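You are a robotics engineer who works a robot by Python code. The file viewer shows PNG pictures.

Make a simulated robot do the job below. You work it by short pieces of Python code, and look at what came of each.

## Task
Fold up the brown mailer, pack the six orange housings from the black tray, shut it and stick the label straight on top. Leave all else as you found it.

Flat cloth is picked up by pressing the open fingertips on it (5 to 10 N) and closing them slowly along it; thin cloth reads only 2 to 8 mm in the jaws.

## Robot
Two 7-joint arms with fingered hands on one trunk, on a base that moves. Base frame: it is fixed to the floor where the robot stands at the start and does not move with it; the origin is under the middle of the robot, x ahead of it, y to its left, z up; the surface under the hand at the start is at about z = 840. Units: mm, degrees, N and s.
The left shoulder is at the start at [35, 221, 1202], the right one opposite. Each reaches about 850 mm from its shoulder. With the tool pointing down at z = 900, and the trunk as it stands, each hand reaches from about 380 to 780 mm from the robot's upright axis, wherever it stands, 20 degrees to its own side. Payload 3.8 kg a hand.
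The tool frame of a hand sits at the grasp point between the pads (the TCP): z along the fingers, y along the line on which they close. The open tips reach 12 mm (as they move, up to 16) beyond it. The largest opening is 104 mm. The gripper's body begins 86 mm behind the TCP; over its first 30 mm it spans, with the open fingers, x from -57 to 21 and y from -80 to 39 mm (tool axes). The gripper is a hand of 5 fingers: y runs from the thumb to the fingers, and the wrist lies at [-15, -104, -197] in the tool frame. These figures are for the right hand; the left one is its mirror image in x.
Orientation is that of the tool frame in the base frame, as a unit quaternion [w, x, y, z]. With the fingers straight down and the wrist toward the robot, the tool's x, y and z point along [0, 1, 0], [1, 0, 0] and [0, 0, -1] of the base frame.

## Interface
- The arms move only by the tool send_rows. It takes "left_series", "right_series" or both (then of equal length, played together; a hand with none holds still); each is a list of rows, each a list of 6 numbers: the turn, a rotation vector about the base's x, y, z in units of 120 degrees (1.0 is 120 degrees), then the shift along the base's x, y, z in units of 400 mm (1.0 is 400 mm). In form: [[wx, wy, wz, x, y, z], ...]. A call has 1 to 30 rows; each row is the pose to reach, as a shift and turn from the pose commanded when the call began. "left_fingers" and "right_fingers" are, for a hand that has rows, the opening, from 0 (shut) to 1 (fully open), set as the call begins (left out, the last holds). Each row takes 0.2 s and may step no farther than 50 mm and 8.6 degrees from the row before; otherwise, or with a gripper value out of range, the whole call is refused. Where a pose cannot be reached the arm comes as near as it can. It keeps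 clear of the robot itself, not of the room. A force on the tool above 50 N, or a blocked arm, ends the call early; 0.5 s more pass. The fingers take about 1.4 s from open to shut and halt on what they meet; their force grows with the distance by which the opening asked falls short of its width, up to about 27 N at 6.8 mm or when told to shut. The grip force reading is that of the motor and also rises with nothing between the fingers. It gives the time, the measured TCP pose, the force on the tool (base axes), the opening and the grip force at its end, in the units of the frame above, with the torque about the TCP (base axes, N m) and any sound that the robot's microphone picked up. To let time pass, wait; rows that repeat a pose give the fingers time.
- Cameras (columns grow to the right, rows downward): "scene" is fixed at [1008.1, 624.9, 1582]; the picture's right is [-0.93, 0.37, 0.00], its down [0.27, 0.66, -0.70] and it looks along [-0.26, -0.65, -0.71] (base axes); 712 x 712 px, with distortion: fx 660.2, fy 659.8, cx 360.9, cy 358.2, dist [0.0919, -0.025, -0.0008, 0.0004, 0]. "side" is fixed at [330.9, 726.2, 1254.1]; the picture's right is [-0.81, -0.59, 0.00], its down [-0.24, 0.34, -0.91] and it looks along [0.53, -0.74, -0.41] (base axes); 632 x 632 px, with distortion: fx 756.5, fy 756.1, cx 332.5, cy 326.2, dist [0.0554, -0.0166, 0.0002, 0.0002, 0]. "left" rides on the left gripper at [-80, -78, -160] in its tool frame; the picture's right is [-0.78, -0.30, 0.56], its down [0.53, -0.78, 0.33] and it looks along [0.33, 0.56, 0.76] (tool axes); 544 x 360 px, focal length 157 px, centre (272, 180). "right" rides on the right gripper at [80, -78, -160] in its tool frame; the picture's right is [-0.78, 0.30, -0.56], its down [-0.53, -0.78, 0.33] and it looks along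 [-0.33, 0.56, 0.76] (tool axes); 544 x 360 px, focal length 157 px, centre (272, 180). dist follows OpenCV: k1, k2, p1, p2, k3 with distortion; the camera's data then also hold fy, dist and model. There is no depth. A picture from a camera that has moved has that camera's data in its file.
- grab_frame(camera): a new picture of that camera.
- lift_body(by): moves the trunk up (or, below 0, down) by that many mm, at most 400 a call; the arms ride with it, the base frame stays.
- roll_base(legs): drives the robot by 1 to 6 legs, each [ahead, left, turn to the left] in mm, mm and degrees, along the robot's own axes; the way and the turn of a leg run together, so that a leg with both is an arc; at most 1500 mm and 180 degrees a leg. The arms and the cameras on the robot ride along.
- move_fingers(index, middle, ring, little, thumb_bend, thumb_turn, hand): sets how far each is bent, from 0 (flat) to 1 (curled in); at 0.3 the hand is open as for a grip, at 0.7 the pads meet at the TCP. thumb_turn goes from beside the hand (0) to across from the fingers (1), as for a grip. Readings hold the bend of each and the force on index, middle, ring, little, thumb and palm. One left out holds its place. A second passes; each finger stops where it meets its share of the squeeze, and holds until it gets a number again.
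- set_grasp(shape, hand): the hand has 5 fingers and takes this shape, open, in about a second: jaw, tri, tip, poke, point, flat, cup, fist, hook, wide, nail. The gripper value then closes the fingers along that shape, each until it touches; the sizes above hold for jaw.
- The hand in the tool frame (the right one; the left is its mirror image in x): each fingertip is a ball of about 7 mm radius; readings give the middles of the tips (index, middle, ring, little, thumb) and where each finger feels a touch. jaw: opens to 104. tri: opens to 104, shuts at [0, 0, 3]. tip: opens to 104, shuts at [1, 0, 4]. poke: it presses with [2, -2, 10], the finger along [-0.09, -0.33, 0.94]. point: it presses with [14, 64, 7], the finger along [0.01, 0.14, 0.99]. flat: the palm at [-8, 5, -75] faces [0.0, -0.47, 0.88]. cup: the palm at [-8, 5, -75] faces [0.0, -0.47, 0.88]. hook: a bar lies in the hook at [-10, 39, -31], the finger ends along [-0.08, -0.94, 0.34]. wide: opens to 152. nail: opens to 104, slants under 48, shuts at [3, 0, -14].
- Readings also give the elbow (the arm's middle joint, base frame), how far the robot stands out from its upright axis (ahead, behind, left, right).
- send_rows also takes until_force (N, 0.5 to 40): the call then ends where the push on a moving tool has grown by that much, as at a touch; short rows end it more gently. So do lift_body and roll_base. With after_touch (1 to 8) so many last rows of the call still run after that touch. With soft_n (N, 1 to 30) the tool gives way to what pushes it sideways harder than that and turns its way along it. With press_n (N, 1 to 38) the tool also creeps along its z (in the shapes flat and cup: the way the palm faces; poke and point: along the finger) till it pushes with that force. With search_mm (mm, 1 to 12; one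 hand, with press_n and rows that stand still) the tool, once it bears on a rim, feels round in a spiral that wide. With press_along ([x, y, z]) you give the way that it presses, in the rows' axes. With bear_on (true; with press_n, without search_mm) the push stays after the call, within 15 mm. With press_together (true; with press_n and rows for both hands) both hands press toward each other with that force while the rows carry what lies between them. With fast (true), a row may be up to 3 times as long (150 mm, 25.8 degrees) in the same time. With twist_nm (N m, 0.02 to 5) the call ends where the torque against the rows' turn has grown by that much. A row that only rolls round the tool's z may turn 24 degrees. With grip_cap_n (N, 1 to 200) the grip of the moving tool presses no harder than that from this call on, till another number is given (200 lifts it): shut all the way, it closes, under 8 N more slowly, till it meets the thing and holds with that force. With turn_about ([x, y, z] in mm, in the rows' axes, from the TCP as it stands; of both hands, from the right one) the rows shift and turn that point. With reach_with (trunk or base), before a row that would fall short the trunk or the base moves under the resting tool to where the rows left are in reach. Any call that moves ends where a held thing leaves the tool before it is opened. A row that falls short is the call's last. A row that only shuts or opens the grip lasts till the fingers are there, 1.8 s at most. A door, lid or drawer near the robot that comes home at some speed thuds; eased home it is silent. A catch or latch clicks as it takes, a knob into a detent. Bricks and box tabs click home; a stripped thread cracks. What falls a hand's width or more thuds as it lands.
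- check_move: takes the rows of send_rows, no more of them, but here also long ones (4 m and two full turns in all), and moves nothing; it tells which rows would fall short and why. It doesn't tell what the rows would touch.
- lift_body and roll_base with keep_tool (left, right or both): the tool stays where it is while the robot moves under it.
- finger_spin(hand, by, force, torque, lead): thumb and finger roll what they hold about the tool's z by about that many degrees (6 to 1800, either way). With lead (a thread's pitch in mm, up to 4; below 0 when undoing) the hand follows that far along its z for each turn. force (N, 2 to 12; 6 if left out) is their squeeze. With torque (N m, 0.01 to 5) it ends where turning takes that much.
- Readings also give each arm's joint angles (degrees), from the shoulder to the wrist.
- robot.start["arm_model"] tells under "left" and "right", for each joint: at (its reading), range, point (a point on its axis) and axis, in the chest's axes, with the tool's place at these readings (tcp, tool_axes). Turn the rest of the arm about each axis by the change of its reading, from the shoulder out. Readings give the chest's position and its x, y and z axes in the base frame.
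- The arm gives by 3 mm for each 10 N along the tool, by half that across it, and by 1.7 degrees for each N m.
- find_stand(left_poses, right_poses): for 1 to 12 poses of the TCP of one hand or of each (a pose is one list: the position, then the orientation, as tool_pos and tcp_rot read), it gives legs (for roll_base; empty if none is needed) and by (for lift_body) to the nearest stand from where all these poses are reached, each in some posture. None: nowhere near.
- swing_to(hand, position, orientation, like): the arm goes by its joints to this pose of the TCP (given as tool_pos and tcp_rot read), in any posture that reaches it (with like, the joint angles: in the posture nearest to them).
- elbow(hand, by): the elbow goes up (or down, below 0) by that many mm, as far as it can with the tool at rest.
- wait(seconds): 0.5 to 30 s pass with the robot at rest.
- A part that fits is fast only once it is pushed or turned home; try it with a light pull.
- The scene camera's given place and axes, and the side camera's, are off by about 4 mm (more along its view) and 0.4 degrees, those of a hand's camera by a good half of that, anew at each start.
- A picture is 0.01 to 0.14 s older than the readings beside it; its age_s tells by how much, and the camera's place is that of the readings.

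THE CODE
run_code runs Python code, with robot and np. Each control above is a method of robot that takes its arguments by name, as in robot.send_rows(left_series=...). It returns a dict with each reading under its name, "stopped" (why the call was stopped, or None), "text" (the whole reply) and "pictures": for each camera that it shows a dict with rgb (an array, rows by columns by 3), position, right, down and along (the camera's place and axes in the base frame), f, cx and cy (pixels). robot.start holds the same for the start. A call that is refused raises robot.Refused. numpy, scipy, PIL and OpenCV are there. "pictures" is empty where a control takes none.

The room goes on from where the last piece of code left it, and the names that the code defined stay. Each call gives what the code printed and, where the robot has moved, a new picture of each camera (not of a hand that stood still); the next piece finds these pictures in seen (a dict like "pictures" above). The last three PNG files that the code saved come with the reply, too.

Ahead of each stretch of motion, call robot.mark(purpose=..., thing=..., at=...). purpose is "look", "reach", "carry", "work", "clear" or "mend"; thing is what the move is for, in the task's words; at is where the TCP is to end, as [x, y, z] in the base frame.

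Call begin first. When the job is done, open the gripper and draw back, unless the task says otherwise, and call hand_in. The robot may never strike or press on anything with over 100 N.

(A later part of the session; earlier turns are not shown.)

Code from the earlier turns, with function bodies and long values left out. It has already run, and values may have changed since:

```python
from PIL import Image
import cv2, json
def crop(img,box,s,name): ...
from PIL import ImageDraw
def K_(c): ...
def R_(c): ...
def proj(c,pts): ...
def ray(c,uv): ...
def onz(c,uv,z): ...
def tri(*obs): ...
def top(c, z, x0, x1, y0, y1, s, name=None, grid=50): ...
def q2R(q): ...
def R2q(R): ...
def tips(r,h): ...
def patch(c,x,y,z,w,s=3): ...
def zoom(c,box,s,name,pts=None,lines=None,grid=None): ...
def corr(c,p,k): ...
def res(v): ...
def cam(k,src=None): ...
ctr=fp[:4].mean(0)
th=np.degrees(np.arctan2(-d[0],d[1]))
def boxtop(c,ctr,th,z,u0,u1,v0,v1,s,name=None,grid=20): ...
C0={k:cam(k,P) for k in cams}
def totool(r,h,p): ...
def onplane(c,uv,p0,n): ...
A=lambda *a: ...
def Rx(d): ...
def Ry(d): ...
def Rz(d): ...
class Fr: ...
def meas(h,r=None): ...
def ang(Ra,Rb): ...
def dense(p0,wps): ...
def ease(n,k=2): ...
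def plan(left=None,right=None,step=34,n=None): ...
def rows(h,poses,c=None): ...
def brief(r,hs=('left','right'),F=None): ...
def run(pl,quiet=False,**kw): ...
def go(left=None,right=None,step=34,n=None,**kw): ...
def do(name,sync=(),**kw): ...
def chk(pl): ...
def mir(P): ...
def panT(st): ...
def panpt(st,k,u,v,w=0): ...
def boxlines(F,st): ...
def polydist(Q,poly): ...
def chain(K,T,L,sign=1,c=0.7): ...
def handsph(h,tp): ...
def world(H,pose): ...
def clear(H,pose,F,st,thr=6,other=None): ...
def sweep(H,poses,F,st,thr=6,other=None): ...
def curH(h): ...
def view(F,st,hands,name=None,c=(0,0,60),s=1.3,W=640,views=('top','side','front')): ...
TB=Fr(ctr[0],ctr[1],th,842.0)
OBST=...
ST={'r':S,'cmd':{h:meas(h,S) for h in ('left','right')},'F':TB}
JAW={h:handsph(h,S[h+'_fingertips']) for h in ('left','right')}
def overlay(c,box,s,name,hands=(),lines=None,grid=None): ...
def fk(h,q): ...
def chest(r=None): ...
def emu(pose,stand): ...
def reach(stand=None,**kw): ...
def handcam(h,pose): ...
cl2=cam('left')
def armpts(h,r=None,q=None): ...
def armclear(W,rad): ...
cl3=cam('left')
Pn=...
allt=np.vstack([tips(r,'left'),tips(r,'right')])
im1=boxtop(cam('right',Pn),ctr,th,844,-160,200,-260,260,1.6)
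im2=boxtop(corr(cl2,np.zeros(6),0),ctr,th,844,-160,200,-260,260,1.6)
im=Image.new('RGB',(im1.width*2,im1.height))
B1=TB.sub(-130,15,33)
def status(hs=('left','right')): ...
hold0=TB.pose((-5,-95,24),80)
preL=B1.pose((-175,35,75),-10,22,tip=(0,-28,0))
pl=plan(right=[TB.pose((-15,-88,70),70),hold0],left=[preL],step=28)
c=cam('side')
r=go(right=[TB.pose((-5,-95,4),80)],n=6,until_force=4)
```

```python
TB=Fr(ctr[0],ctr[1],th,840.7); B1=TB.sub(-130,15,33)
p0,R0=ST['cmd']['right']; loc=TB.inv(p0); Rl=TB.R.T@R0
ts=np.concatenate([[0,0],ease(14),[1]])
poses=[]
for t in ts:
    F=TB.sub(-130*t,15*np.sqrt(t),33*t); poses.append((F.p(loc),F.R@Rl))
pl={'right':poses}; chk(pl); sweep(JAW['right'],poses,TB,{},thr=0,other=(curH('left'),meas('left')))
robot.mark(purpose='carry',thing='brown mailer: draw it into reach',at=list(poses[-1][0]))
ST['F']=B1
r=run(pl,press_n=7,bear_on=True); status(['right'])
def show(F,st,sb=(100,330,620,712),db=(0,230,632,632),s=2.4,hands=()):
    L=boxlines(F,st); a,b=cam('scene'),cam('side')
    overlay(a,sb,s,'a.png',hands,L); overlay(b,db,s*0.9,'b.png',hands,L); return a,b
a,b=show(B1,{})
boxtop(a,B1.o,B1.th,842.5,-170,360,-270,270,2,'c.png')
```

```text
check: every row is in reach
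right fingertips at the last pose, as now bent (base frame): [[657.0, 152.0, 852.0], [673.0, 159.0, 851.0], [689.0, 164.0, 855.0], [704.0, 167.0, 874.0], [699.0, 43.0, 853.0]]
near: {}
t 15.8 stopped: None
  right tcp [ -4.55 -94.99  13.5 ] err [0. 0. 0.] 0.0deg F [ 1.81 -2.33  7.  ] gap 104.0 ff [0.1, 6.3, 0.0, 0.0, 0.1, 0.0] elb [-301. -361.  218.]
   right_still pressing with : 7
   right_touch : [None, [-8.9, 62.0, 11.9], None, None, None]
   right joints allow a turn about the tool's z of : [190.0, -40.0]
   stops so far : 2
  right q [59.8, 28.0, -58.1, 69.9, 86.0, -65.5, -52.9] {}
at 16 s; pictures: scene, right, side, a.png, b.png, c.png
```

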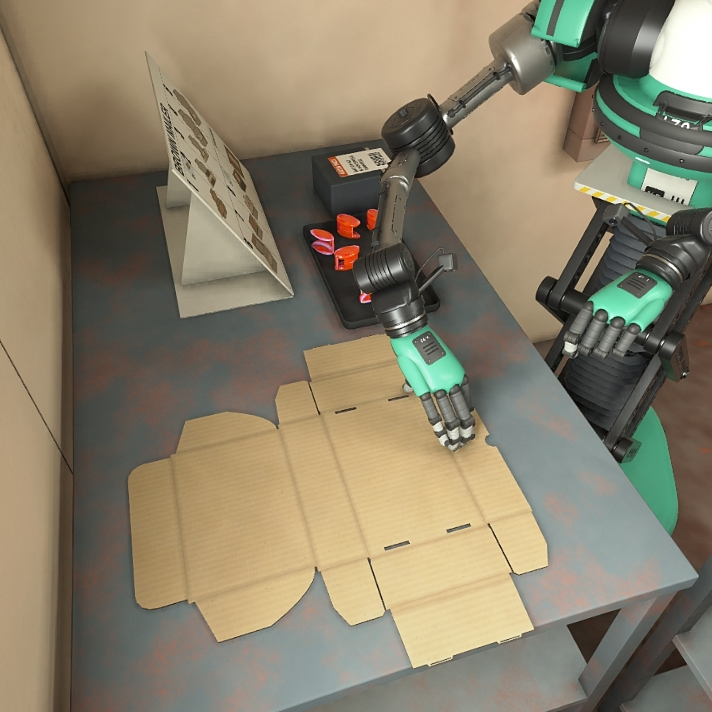

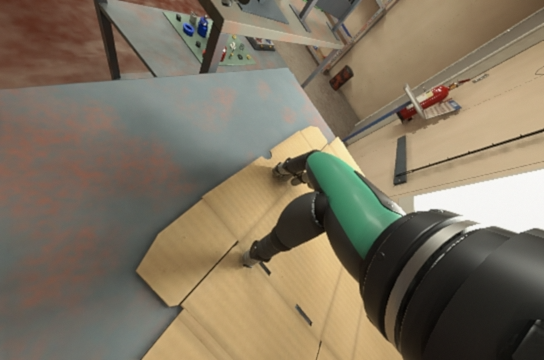

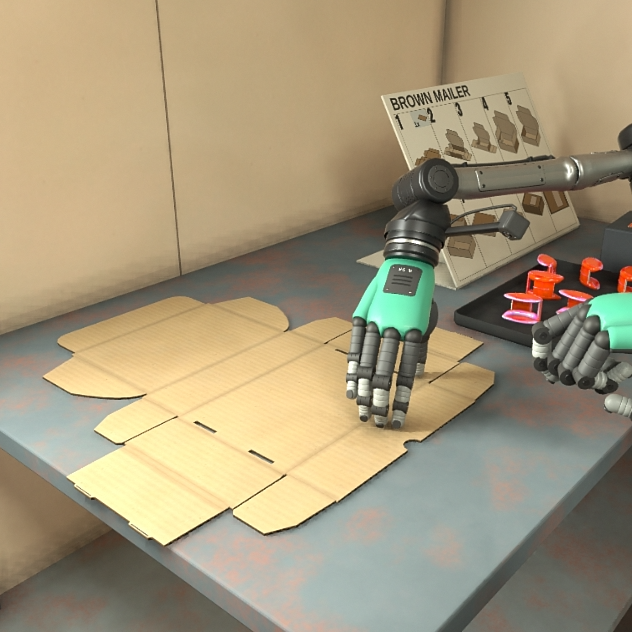

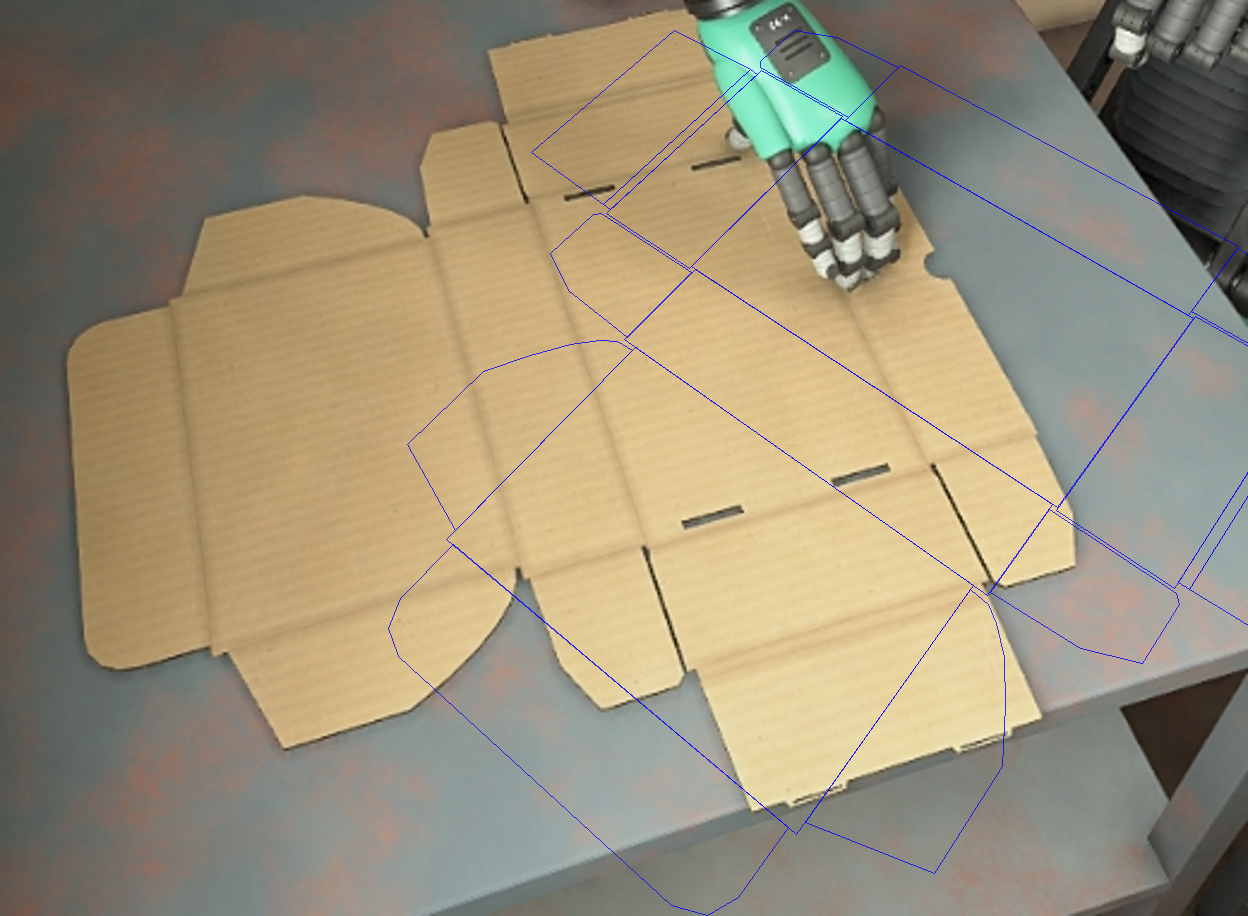

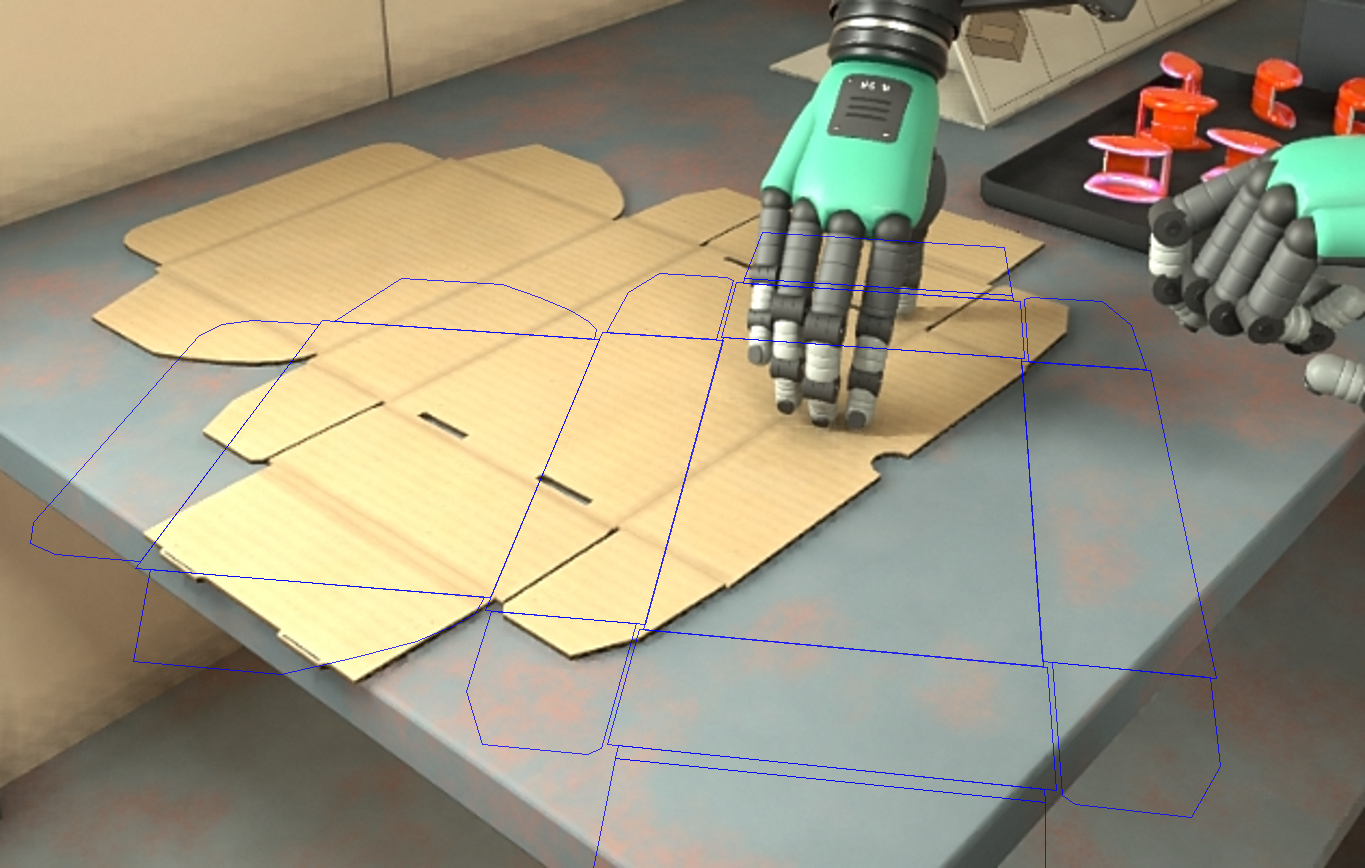

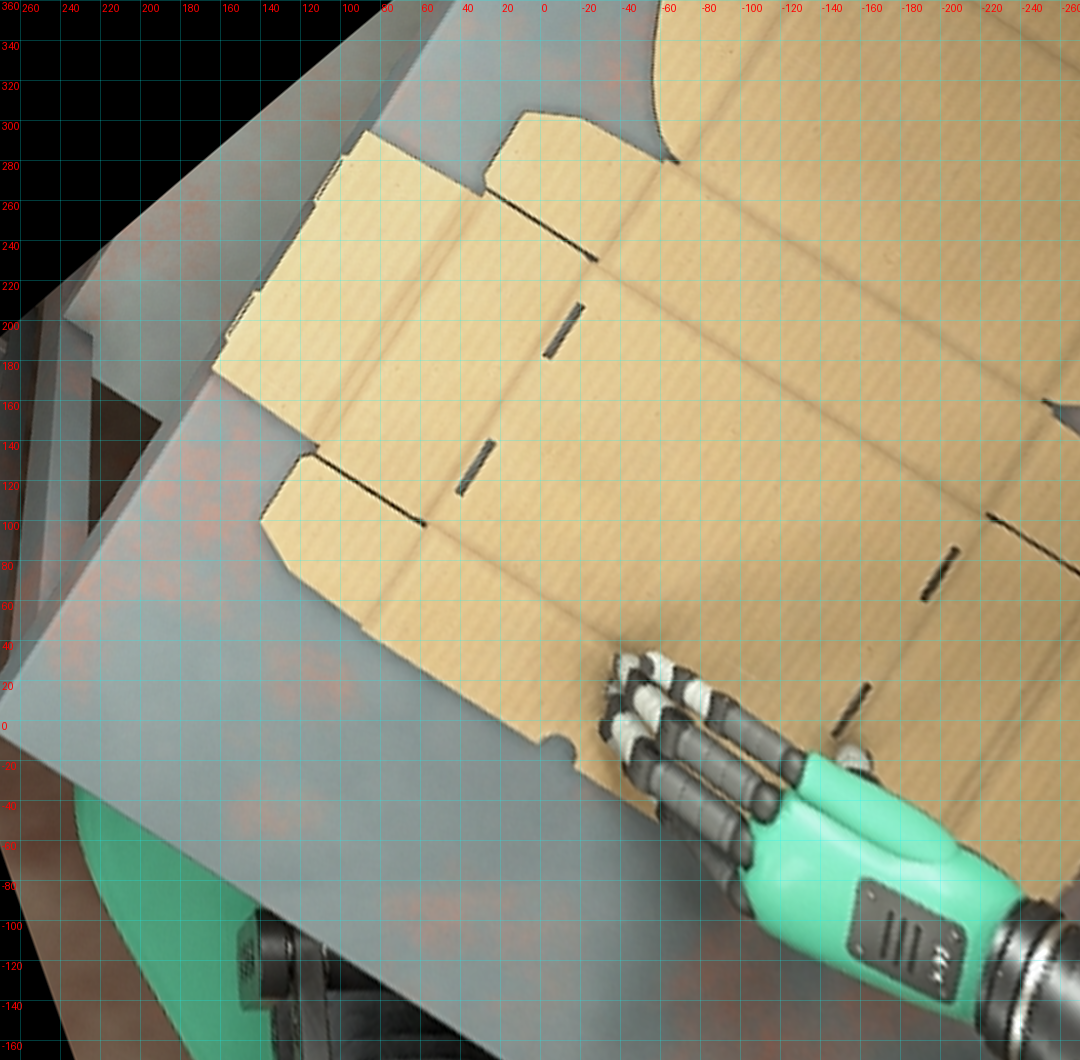

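```python
p0,R0=ST['cmd']['right']
hov=TB.pose((0,-118,26),80)
pl=plan(right=[(p0+A(12,0,14),R0),hov],step=32)
robot.mark(purpose='mend',thing='brown mailer: take hold with the pads',at=list(hov[0]))
ST['F']=TB
r=run(pl)
r=do('set_grasp',shape='wide',hand='right'); print(r['right_fingertips'],r['right_bend'],r['right_finger_gap'])
print(TB.inv(tips(r,'right')))
zoom(cam('side'),(270,230,470,400),6,'a.png',tips(r,'right'))
```

```text
t 17.8 stopped: None
  right tcp [  -0.9  -116.78   22.1 ] err [-0.9   1.22 -3.9 ] 1.2deg F [ 0.03 -0.4   0.2 ] gap 104.0 ff [0.1, 0.0, 0.1, 0.0, 0.1, 0.0] elb [-181. -499.  228.]
   right joints allow a turn about the tool's z of : [150.0, -50.0]
   stops so far : 2
[[5.5, 82.0, -12.7], [-11.5, 81.0, -10.8], [-28.4, 79.2, -13.6], [-45.1, 74.2, -32.4], [1.4, -82.7, -15.7]] [0.14, 0.18, 0.16, 0.05, 0.0, 1.0] 149.7
[[   7.57  -34.43   33.27]
 [  24.13  -38.33   31.26]
 [  40.51  -42.92   33.97]
 [  56.32  -50.35   52.73]
 [ -16.26 -197.37   39.39]]
at 19 s; pictures: scene, right, side, a.png
```

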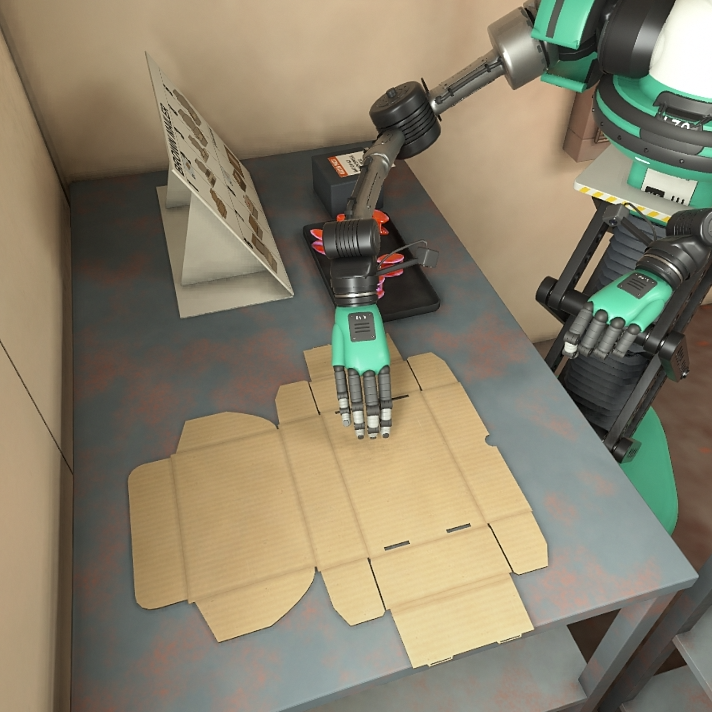

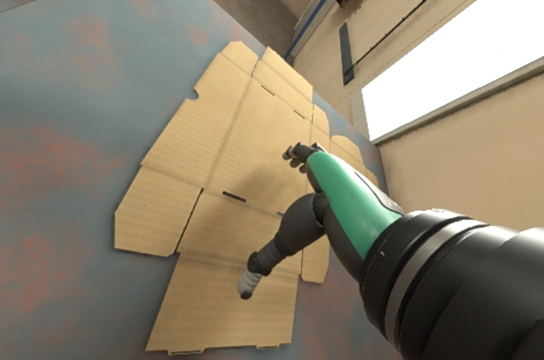

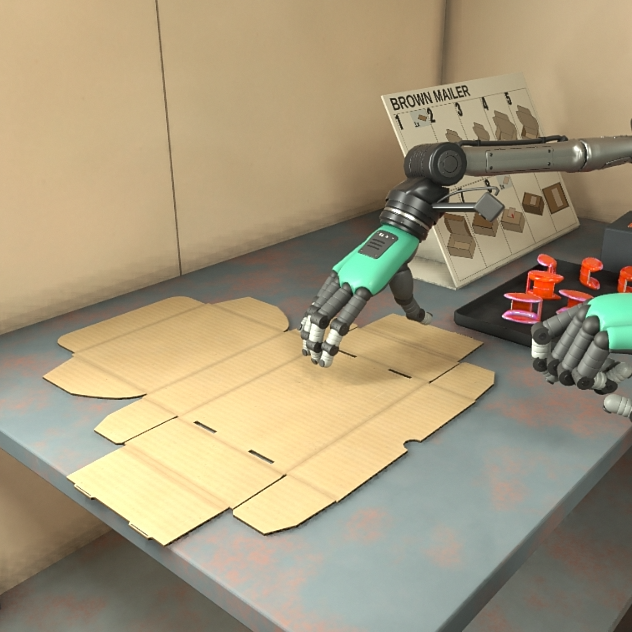

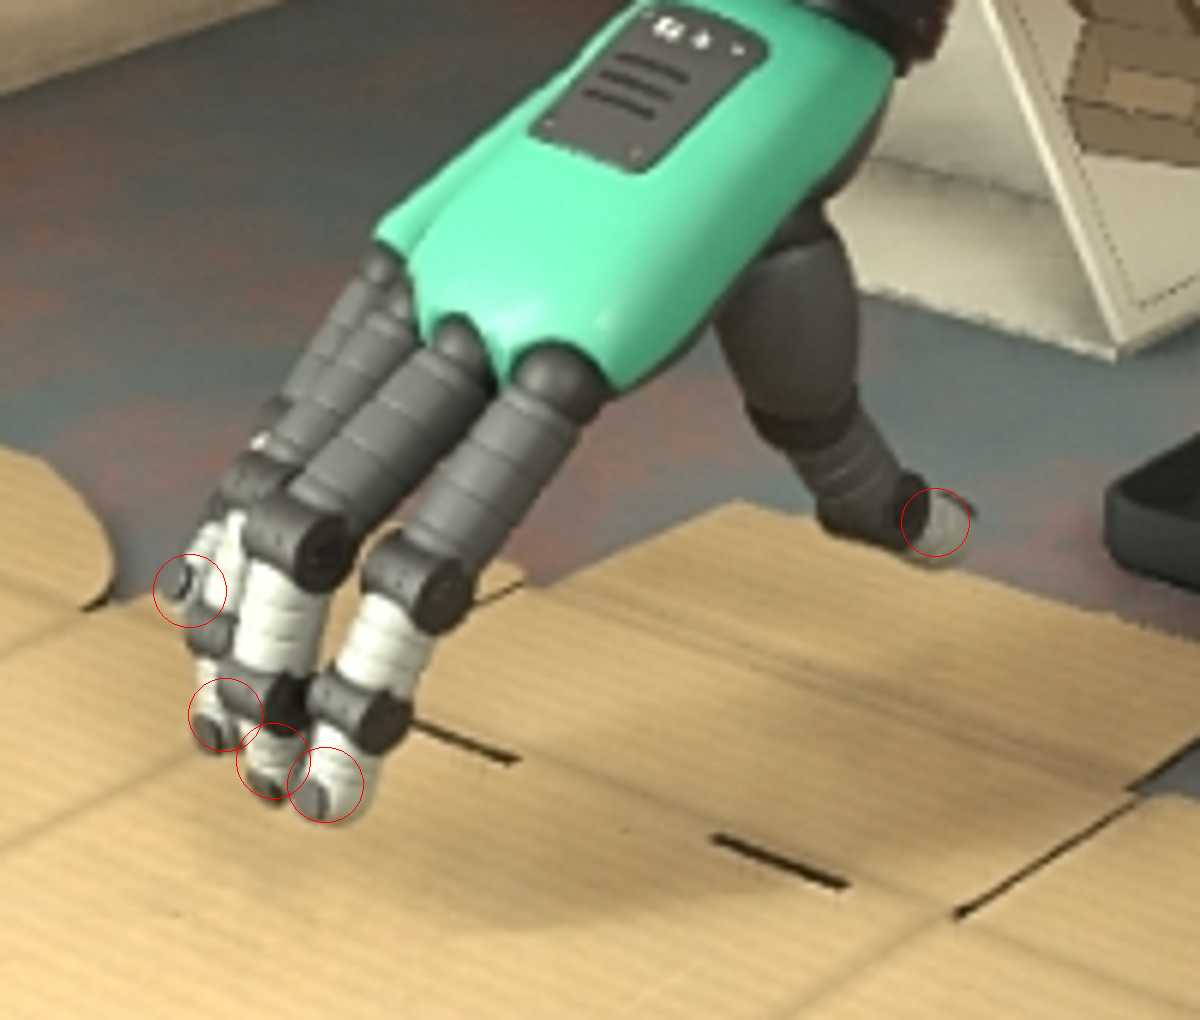

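```python
for h in ('left','right'): ST['cmd'][h]=meas(h)
dn=TB.pose((0,-118,7.2),80,1.5,-5)
H=curH('right'); print(TB.inv(A(ST['r']['right_fingertips'])@dn[1].T+dn[0]))
robot.mark(purpose='reach',thing='brown mailer',at=list(dn[0]))
dn=TB.pose((0,-118,-1.5),80,1.5,-5); print(TB.inv(A(ST['r']['right_fingertips'])@dn[1].T+dn[0]))
r=go(right=[dn],n=3)
p0,R0=ST['cmd']['right']; loc=TB.inv(p0); Rl=TB.R.T@R0
ts=np.concatenate([[0,0,0],ease(14)])
poses=[]
for t in ts:
    F=TB.sub(-130*t,15*np.sqrt(t),33*t); poses.append((F.p(loc),F.R@Rl))
robot.mark(purpose='carry',thing='brown mailer: draw it into reach',at=list(poses[-1][0]))
ST['F']=B1
r=run({'right':poses},press_n=8,bear_on=True); status(['right'])
a,b=show(B1,{},sb=(150,330,660,712))
boxtop(a,B1.o,B1.th,842.5,-170,360,-270,270,2,'c.png')
```

```text
[[   7.69  -36.44   21.51]
 [  24.36  -40.39   21.08]
 [  40.37  -45.15   25.29]
 [  54.18  -53.2    45.34]
 [ -17.15 -199.34   20.55]]
[[   7.69  -36.44   12.81]
 [  24.36  -40.39   12.38]
 [  40.37  -45.15   16.59]
 [  54.18  -53.2    36.64]
 [ -17.15 -199.34   11.85]]
t 19.8 stopped: None
  right tcp [  -1.57 -118.44   -1.1 ] err [-1.57 -0.44  0.4 ] 0.4deg F [0.84 0.77 0.3 ] gap 152.1 ff [0.1, 0.0, 0.0, 0.1, 0.0, 0.1] elb [-180. -511.  220.]
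   right joints allow a turn about the tool's z of : [160.0, -60.0]
   stops so far : 2
t 23.5 stopped: None
  right tcp [  -0.22 -119.54   -7.2 ] err [0. 0. 0.] 0.0deg F [-0.43 -2.49  8.1 ] gap 151.8 ff [0.0, 1.4, 0.0, 0.1, 5.9, 0.0] elb [-313. -379.  210.]
   right_still pressing with : 8
   right_touch : [None, [-9.0, 86.3, -5.6], None, None, [0.6, -84.2, -9.3]]
   right joints allow a turn about the tool's z of : [200.0, -50.0]
   stops so far : 2
  right q [57.1, 32.1, -58.5, 72.9, 85.2, -60.5, -56.8] {}
at 24 s; pictures: scene, right, side, a.png, b.png, c.png
```

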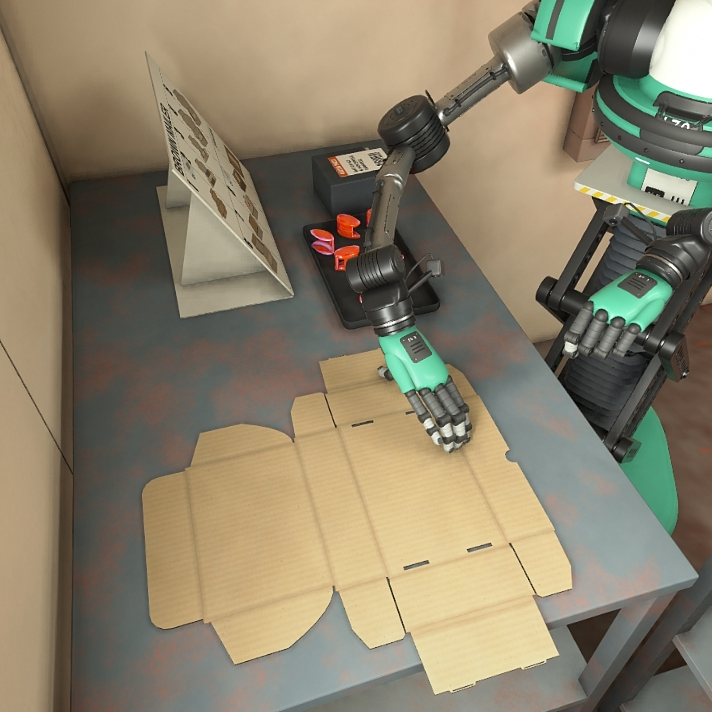

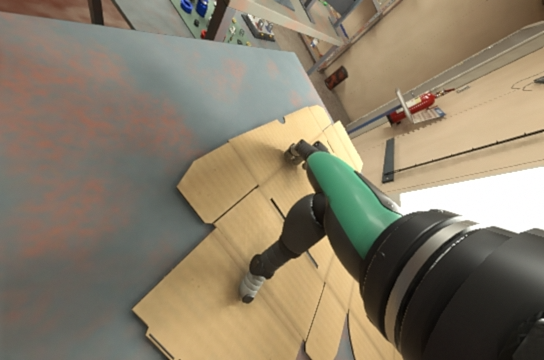

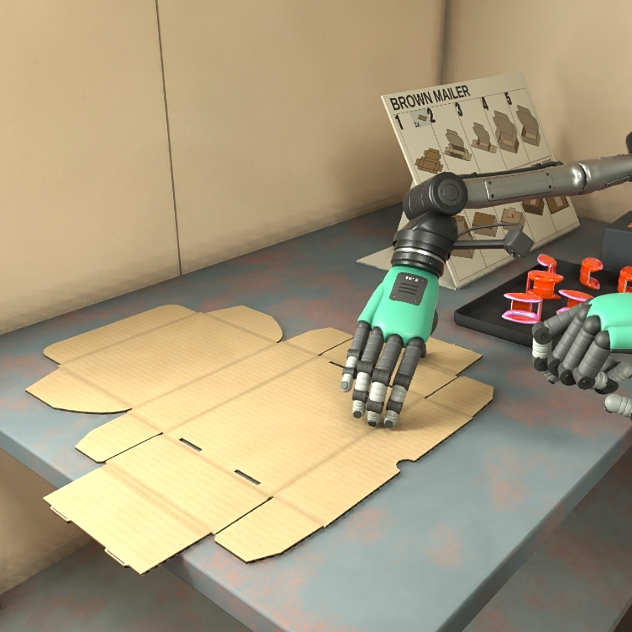

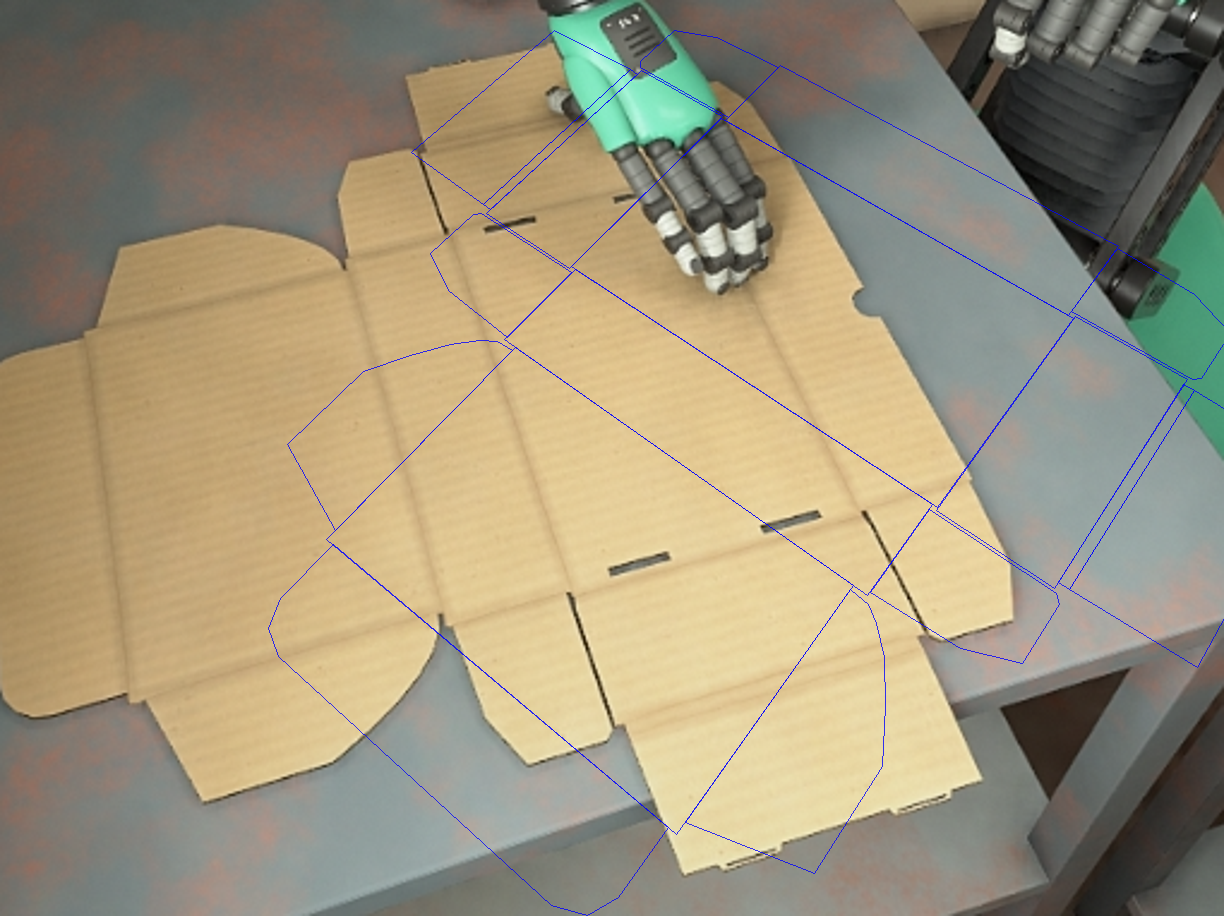

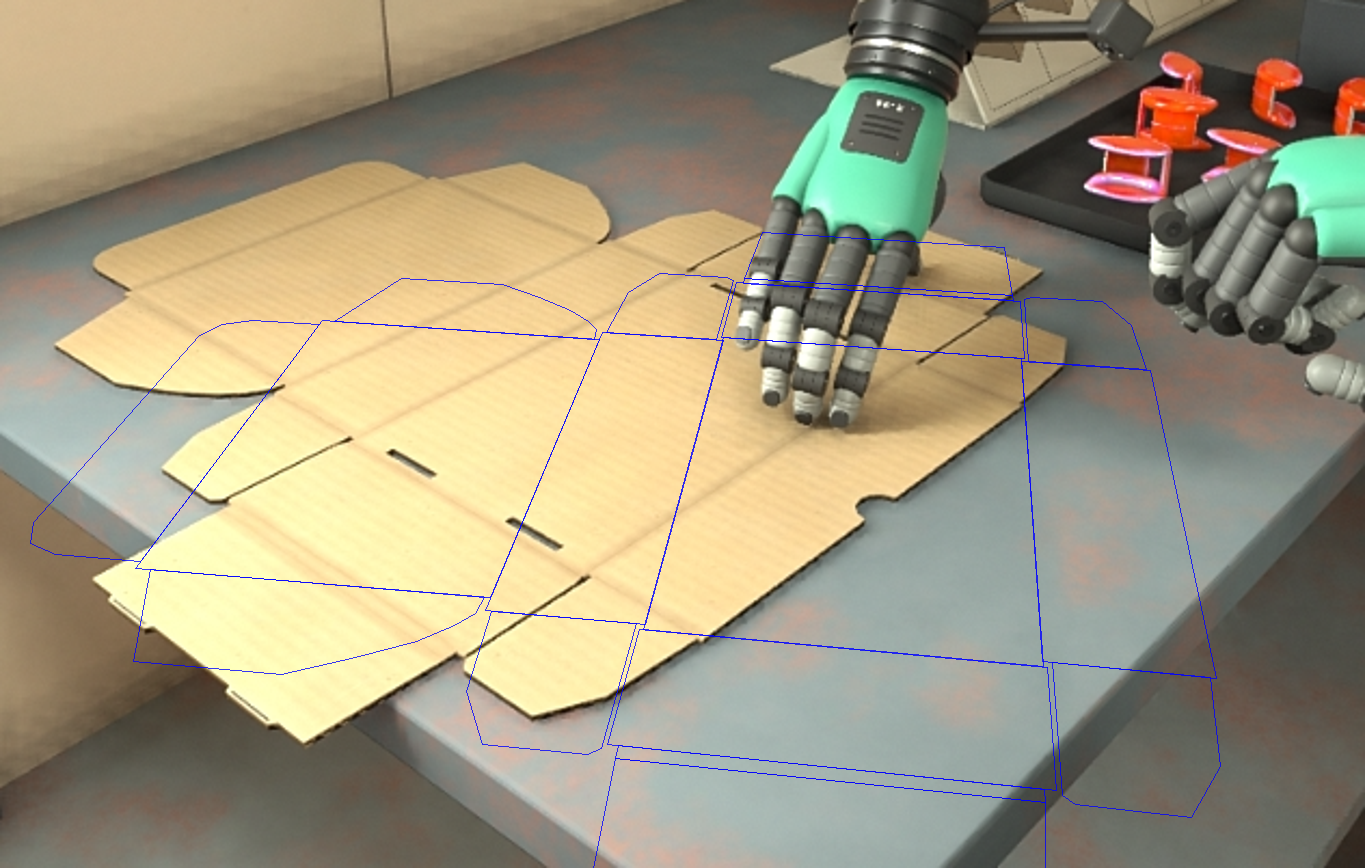

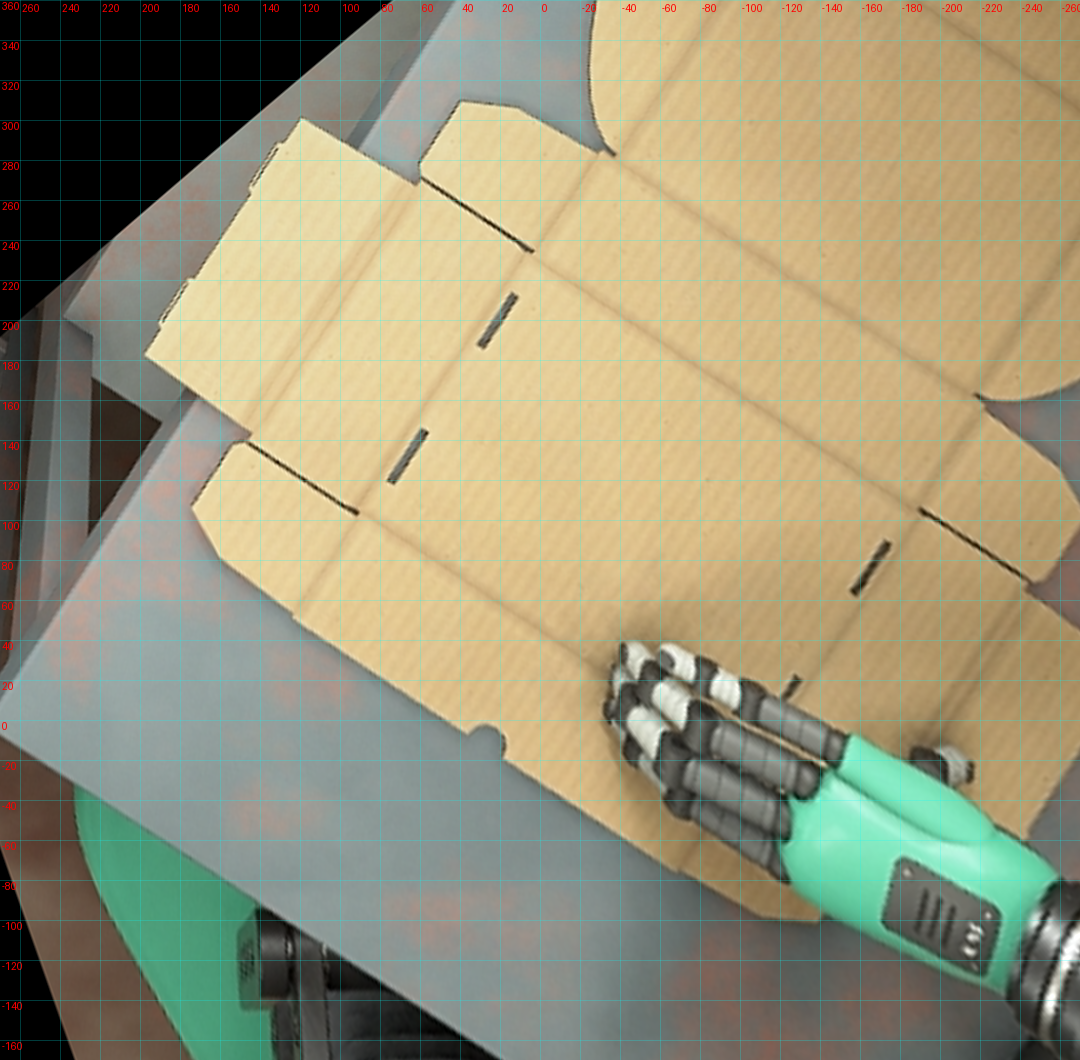

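```python
r=ST['r']; print(r['right_fingertips'],r['right_bend'],r['right_wrist_torque']); print(TB.inv(tips(r,'right')))
ZB=842.5
def slots(c,F,which=(0,1,2,3),w=12,pr=True):
    Q=[(40.7,111.6),(-40.7,111.6),(40.7,-111.6),(-40.7,-111.6)]; src=[];dst=[]
    for i in which:
        u,v=Q[i]; s=4
        g=np.array(boxtop(c,F.o,F.th,ZB,u-16-w,u+16+w,v-w,v+w,s,grid=0)).astype(float)[...,0]
        m=(g<np.median(g)*0.72).astype(np.uint8); n,lab,stt,cen=cv2.connectedComponentsWithStats(m)
        ok=[k for k in range(1,n) if 27*s<stt[k,3]<36*s and stt[k,2]<12*s]
        if not ok: continue
        k=ok[0]; p=(u+16+w-cen[k][1]/s,v+w-cen[k][0]/s); src.append((u,v)); dst.append(p)
    if pr: print('slots',np.round(dst,1).tolist())
    src,dst=A(src),A(dst)
    if len(src)<2: return F
    a,b=src-src.mean(0),dst-dst.mean(0); t=np.degrees(np.arctan2((a[:,0]*b[:,1]-a[:,1]*b[:,0]).sum(),(a*b).sum()))
    o=dst.mean(0)-Rz(t)[:2,:2]@src.mean(0); return F.sub(o[0],o[1],t)
a=cam('scene')
print(slots(C0['scene'],TB),TB)
B=slots(a,TB.sub(-15,31,0.5)); print(B,TB.inv(B.o),B.th-TB.th)
zoom(cam('side'),(330,370,430,440),12,'a.png',tips(r,'right'))
zoom(cam('right'),(270,130,330,180),16,'b.png',tips(r,'right'))
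```

```text
[[5.8, 83.0, -14.2], [-11.8, 82.9, -13.4], [-28.0, 82.9, -17.1], [-46.1, 77.7, -38.0], [0.5, -84.8, -16.2]] [0.14, 0.16, 0.13, 0.0, 0.0, 1.0] [-0.34, -0.12, -0.09]
[[-103.73  -11.87    7.89]
 [ -87.46   -5.14    8.7 ]
 [ -72.87    0.9    13.87]
 [ -55.86    1.99   36.25]
 [ -33.88 -164.55    7.37]]
slots [[40.2, 111.1], [-41.1, 111.0], [40.1, -112.8], [-40.8, -113.0]]
Fr(769.1,158.7,-4.81,840.7) Fr(769.5,159.6,-4.83,840.7)
slots [[42.0, 110.3], [-39.5, 111.8], [37.6, -113.6]]
Fr(756.2,191.1,-5.47,840.7) [-15.92  30.27   0.  ] -0.6396507407280136
at 24 s; pictures: a.png, b.png
```

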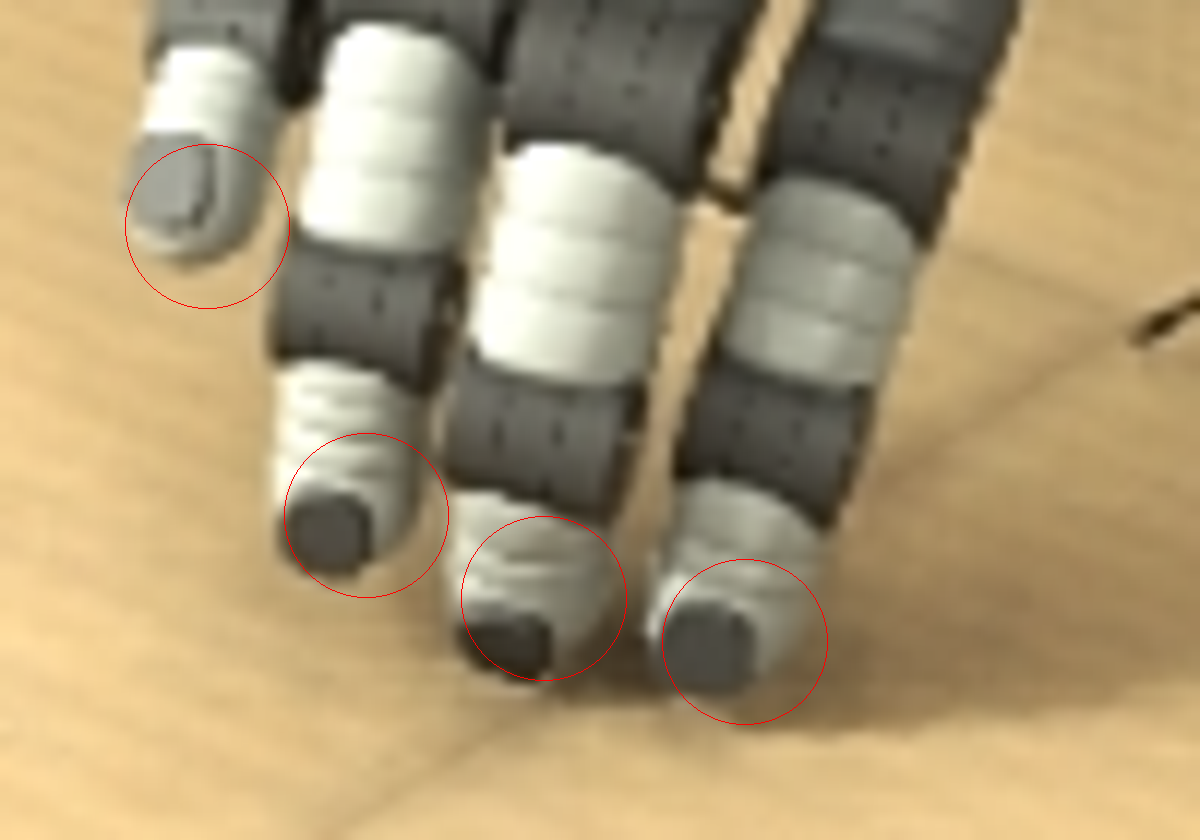

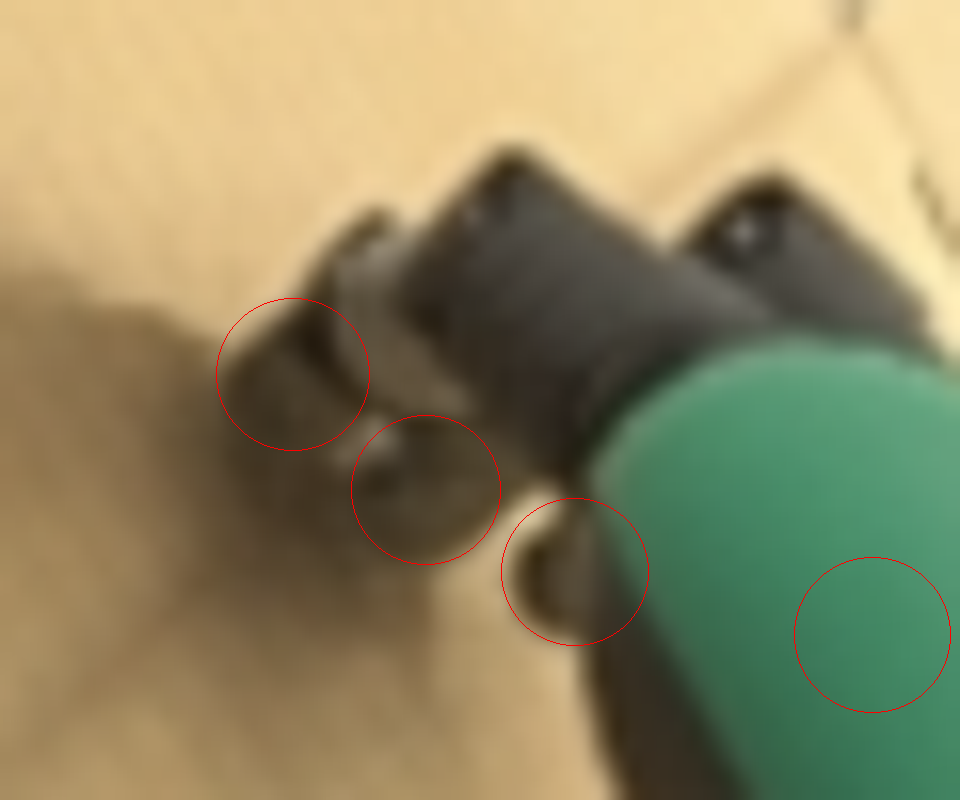

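```python
B=TB.sub(-15.5,31,-0.65); ST['F']=B
robot.mark(purpose='mend',thing='brown mailer: take hold with the pads',at=list(B.p(0,-118,0)))
r=do('move_fingers',sync=('right',),hand='right',index=0.1,middle=0.08,ring=0.06)
brief(r,['right']); print(r['right_fingertips'],r['right_bend']); print(B.inv(tips(r,'right')))
zoom(cam('side'),(300,330,450,460),8,'a.png',tips(r,'right'))
```

```text
t 24.5 stopped: None
  right tcp [ -49.08 -114.6    -3.  ] err [0. 0. 0.] 0.0deg F [ 3.07 -0.61 10.9 ] gap 149.2 ff [5.9, 1.5, 0.1, 0.1, 3.0, 0.0] elb [-161. -505.  213.]
   left_mean force : [-0.01, 0.18, 0.24]
   right_mean force : [1.33, -1.68, 8.69]
   right_touch : [[11.7, 78.9, -4.0], [-8.3, 86.7, -1.0], None, None, [1.8, -85.2, -10.5]]
   stops so far : 2
[[9.9, 79.1, -8.0], [-10.1, 84.8, -6.7], [-31.1, 84.3, -13.5], [-46.1, 77.7, -38.0], [1.7, -84.8, -15.9]] [0.16, 0.15, 0.12, 0.0, 0.0, 1.0]
[[ -89.72  -46.37    7.57]
 [ -73.52  -33.29    8.36]
 [ -54.51  -26.14   17.03]
 [ -39.81  -28.28   42.49]
 [ -18.46 -194.39    8.89]]
at 24 s; pictures: scene, side, a.png
```

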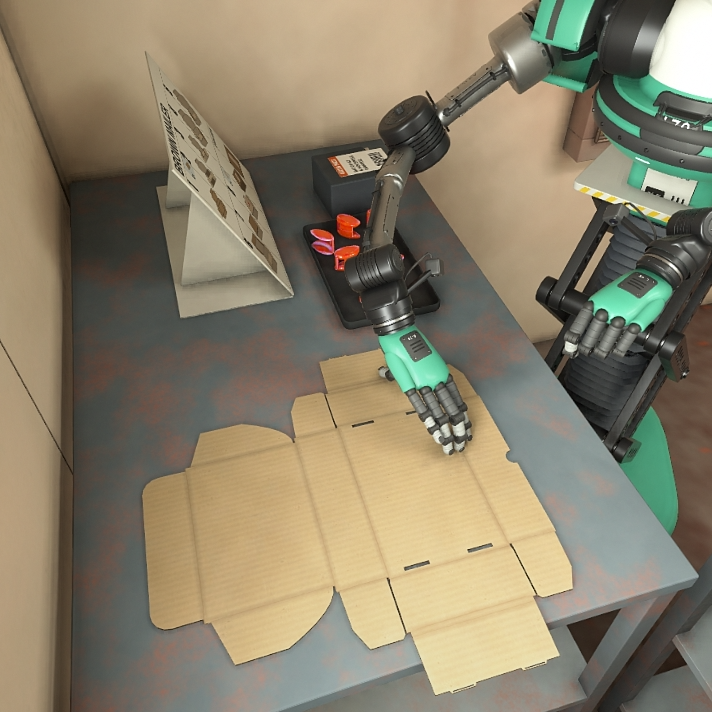

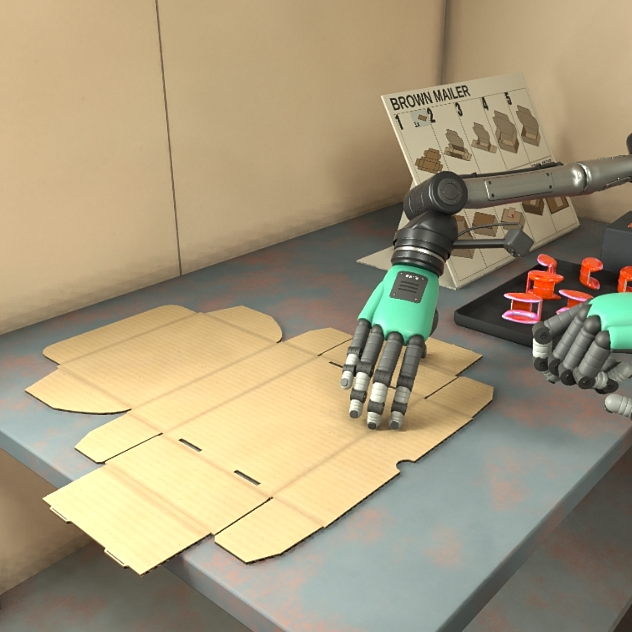

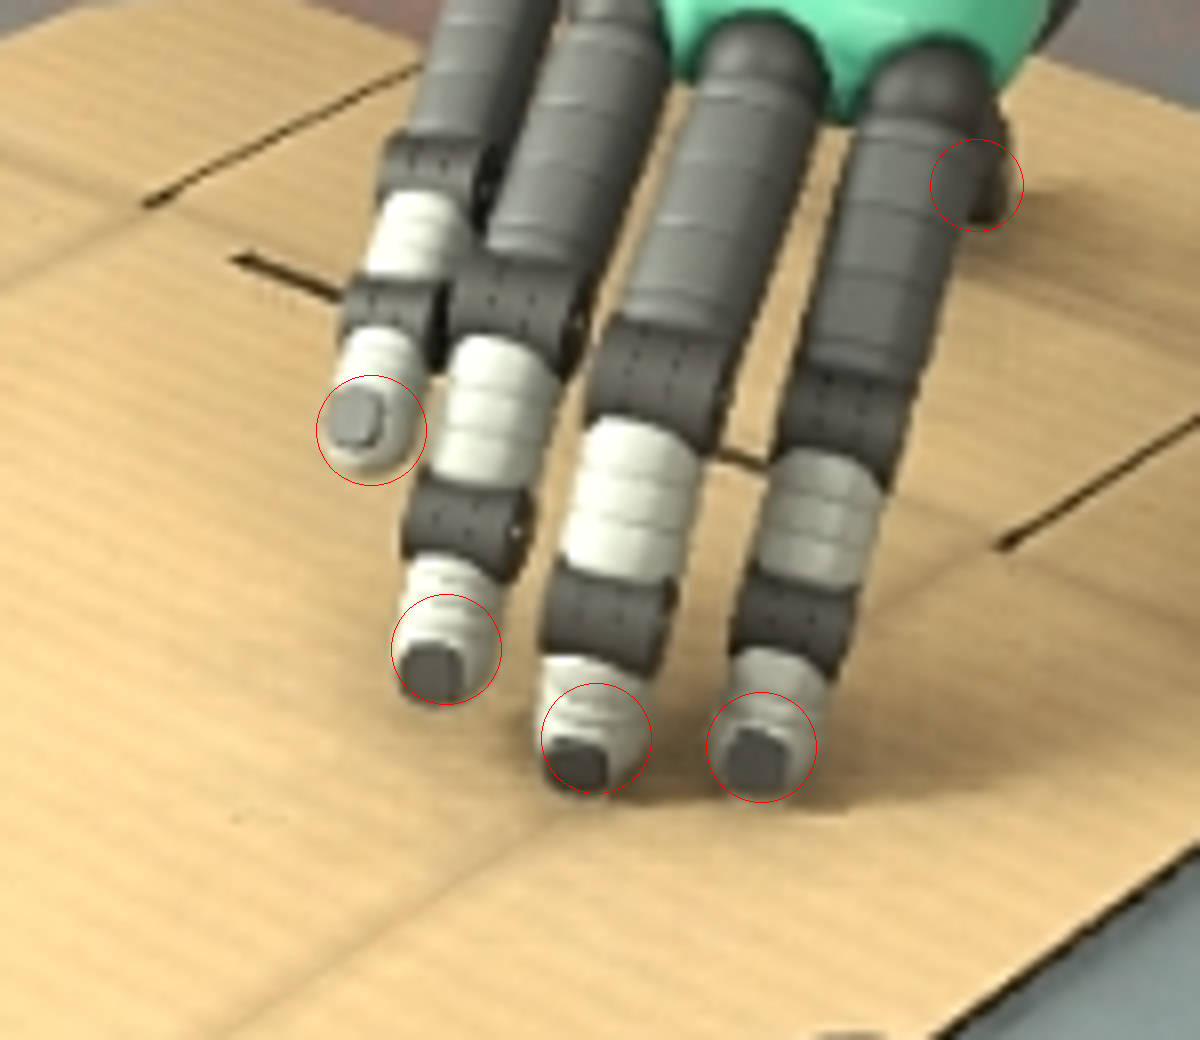

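```python
p0,R0=ST['cmd']['right']; loc=B.inv(p0); Rl=B.R.T@R0
ts=np.concatenate([[0],ease(15)])
poses=[]
for t in ts:
    F=TB.sub(-15.5+(-130+15.5)*t,31+(15-31)*t,-0.65+33.65*t); poses.append((F.p(loc),F.R@Rl))
t=chk({'right':poses}); sweep(curH('right'),poses,TB,{},thr=-5,other=(curH('left'),meas('left')))
if 'every row is in reach' in t:
    robot.mark(purpose='carry',thing='brown mailer: draw it into reach',at=list(poses[-1][0]))
    ST['F']=B1
    r=run({'right':poses},press_n=10); status(['right'])
    a,b=show(B1,{},sb=(150,330,712,712))
    boxtop(a,B1.o,B1.th,842.5,-170,360,-270,270,2,'c.png')
```

```text
check: every row is in reach
right fingertips at the last pose, as now bent (base frame): [[583.0, 99.0, 839.0], [591.0, 119.0, 840.0], [605.0, 134.0, 848.0], [618.0, 140.0, 874.0], [718.0, 5.0, 844.0]]
near: {}
t 25.6 stopped: stopped in row 4 (right hand): the held thing left the tool; the commanded pose is now the measured one
  right tcp [  -2.4  -117.47   -5.9 ] err [0. 0. 0.] 0.0deg F [-0.06  0.94  3.4 ] gap 157.2 ff [0.8, 0.1, 0.0, 0.0, 1.9, 0.1] elb [-307. -376.  213.]
   right_touch : [[9.6, 86.9, -8.5], None, None, None, [1.1, -85.8, -9.0]]
   right joints allow a turn about the tool's z of : [210.0, -50.0]
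   stops so far : 2
   stopped in row 4 (right hand) : the held thing left the tool; the commanded pose is now the measured one
  right q [57.5, 31.5, -58.6, 72.4, 85.6, -62.0, -58.2] {}
at 26 s; pictures: scene, right, side, a.png, b.png, c.png
```

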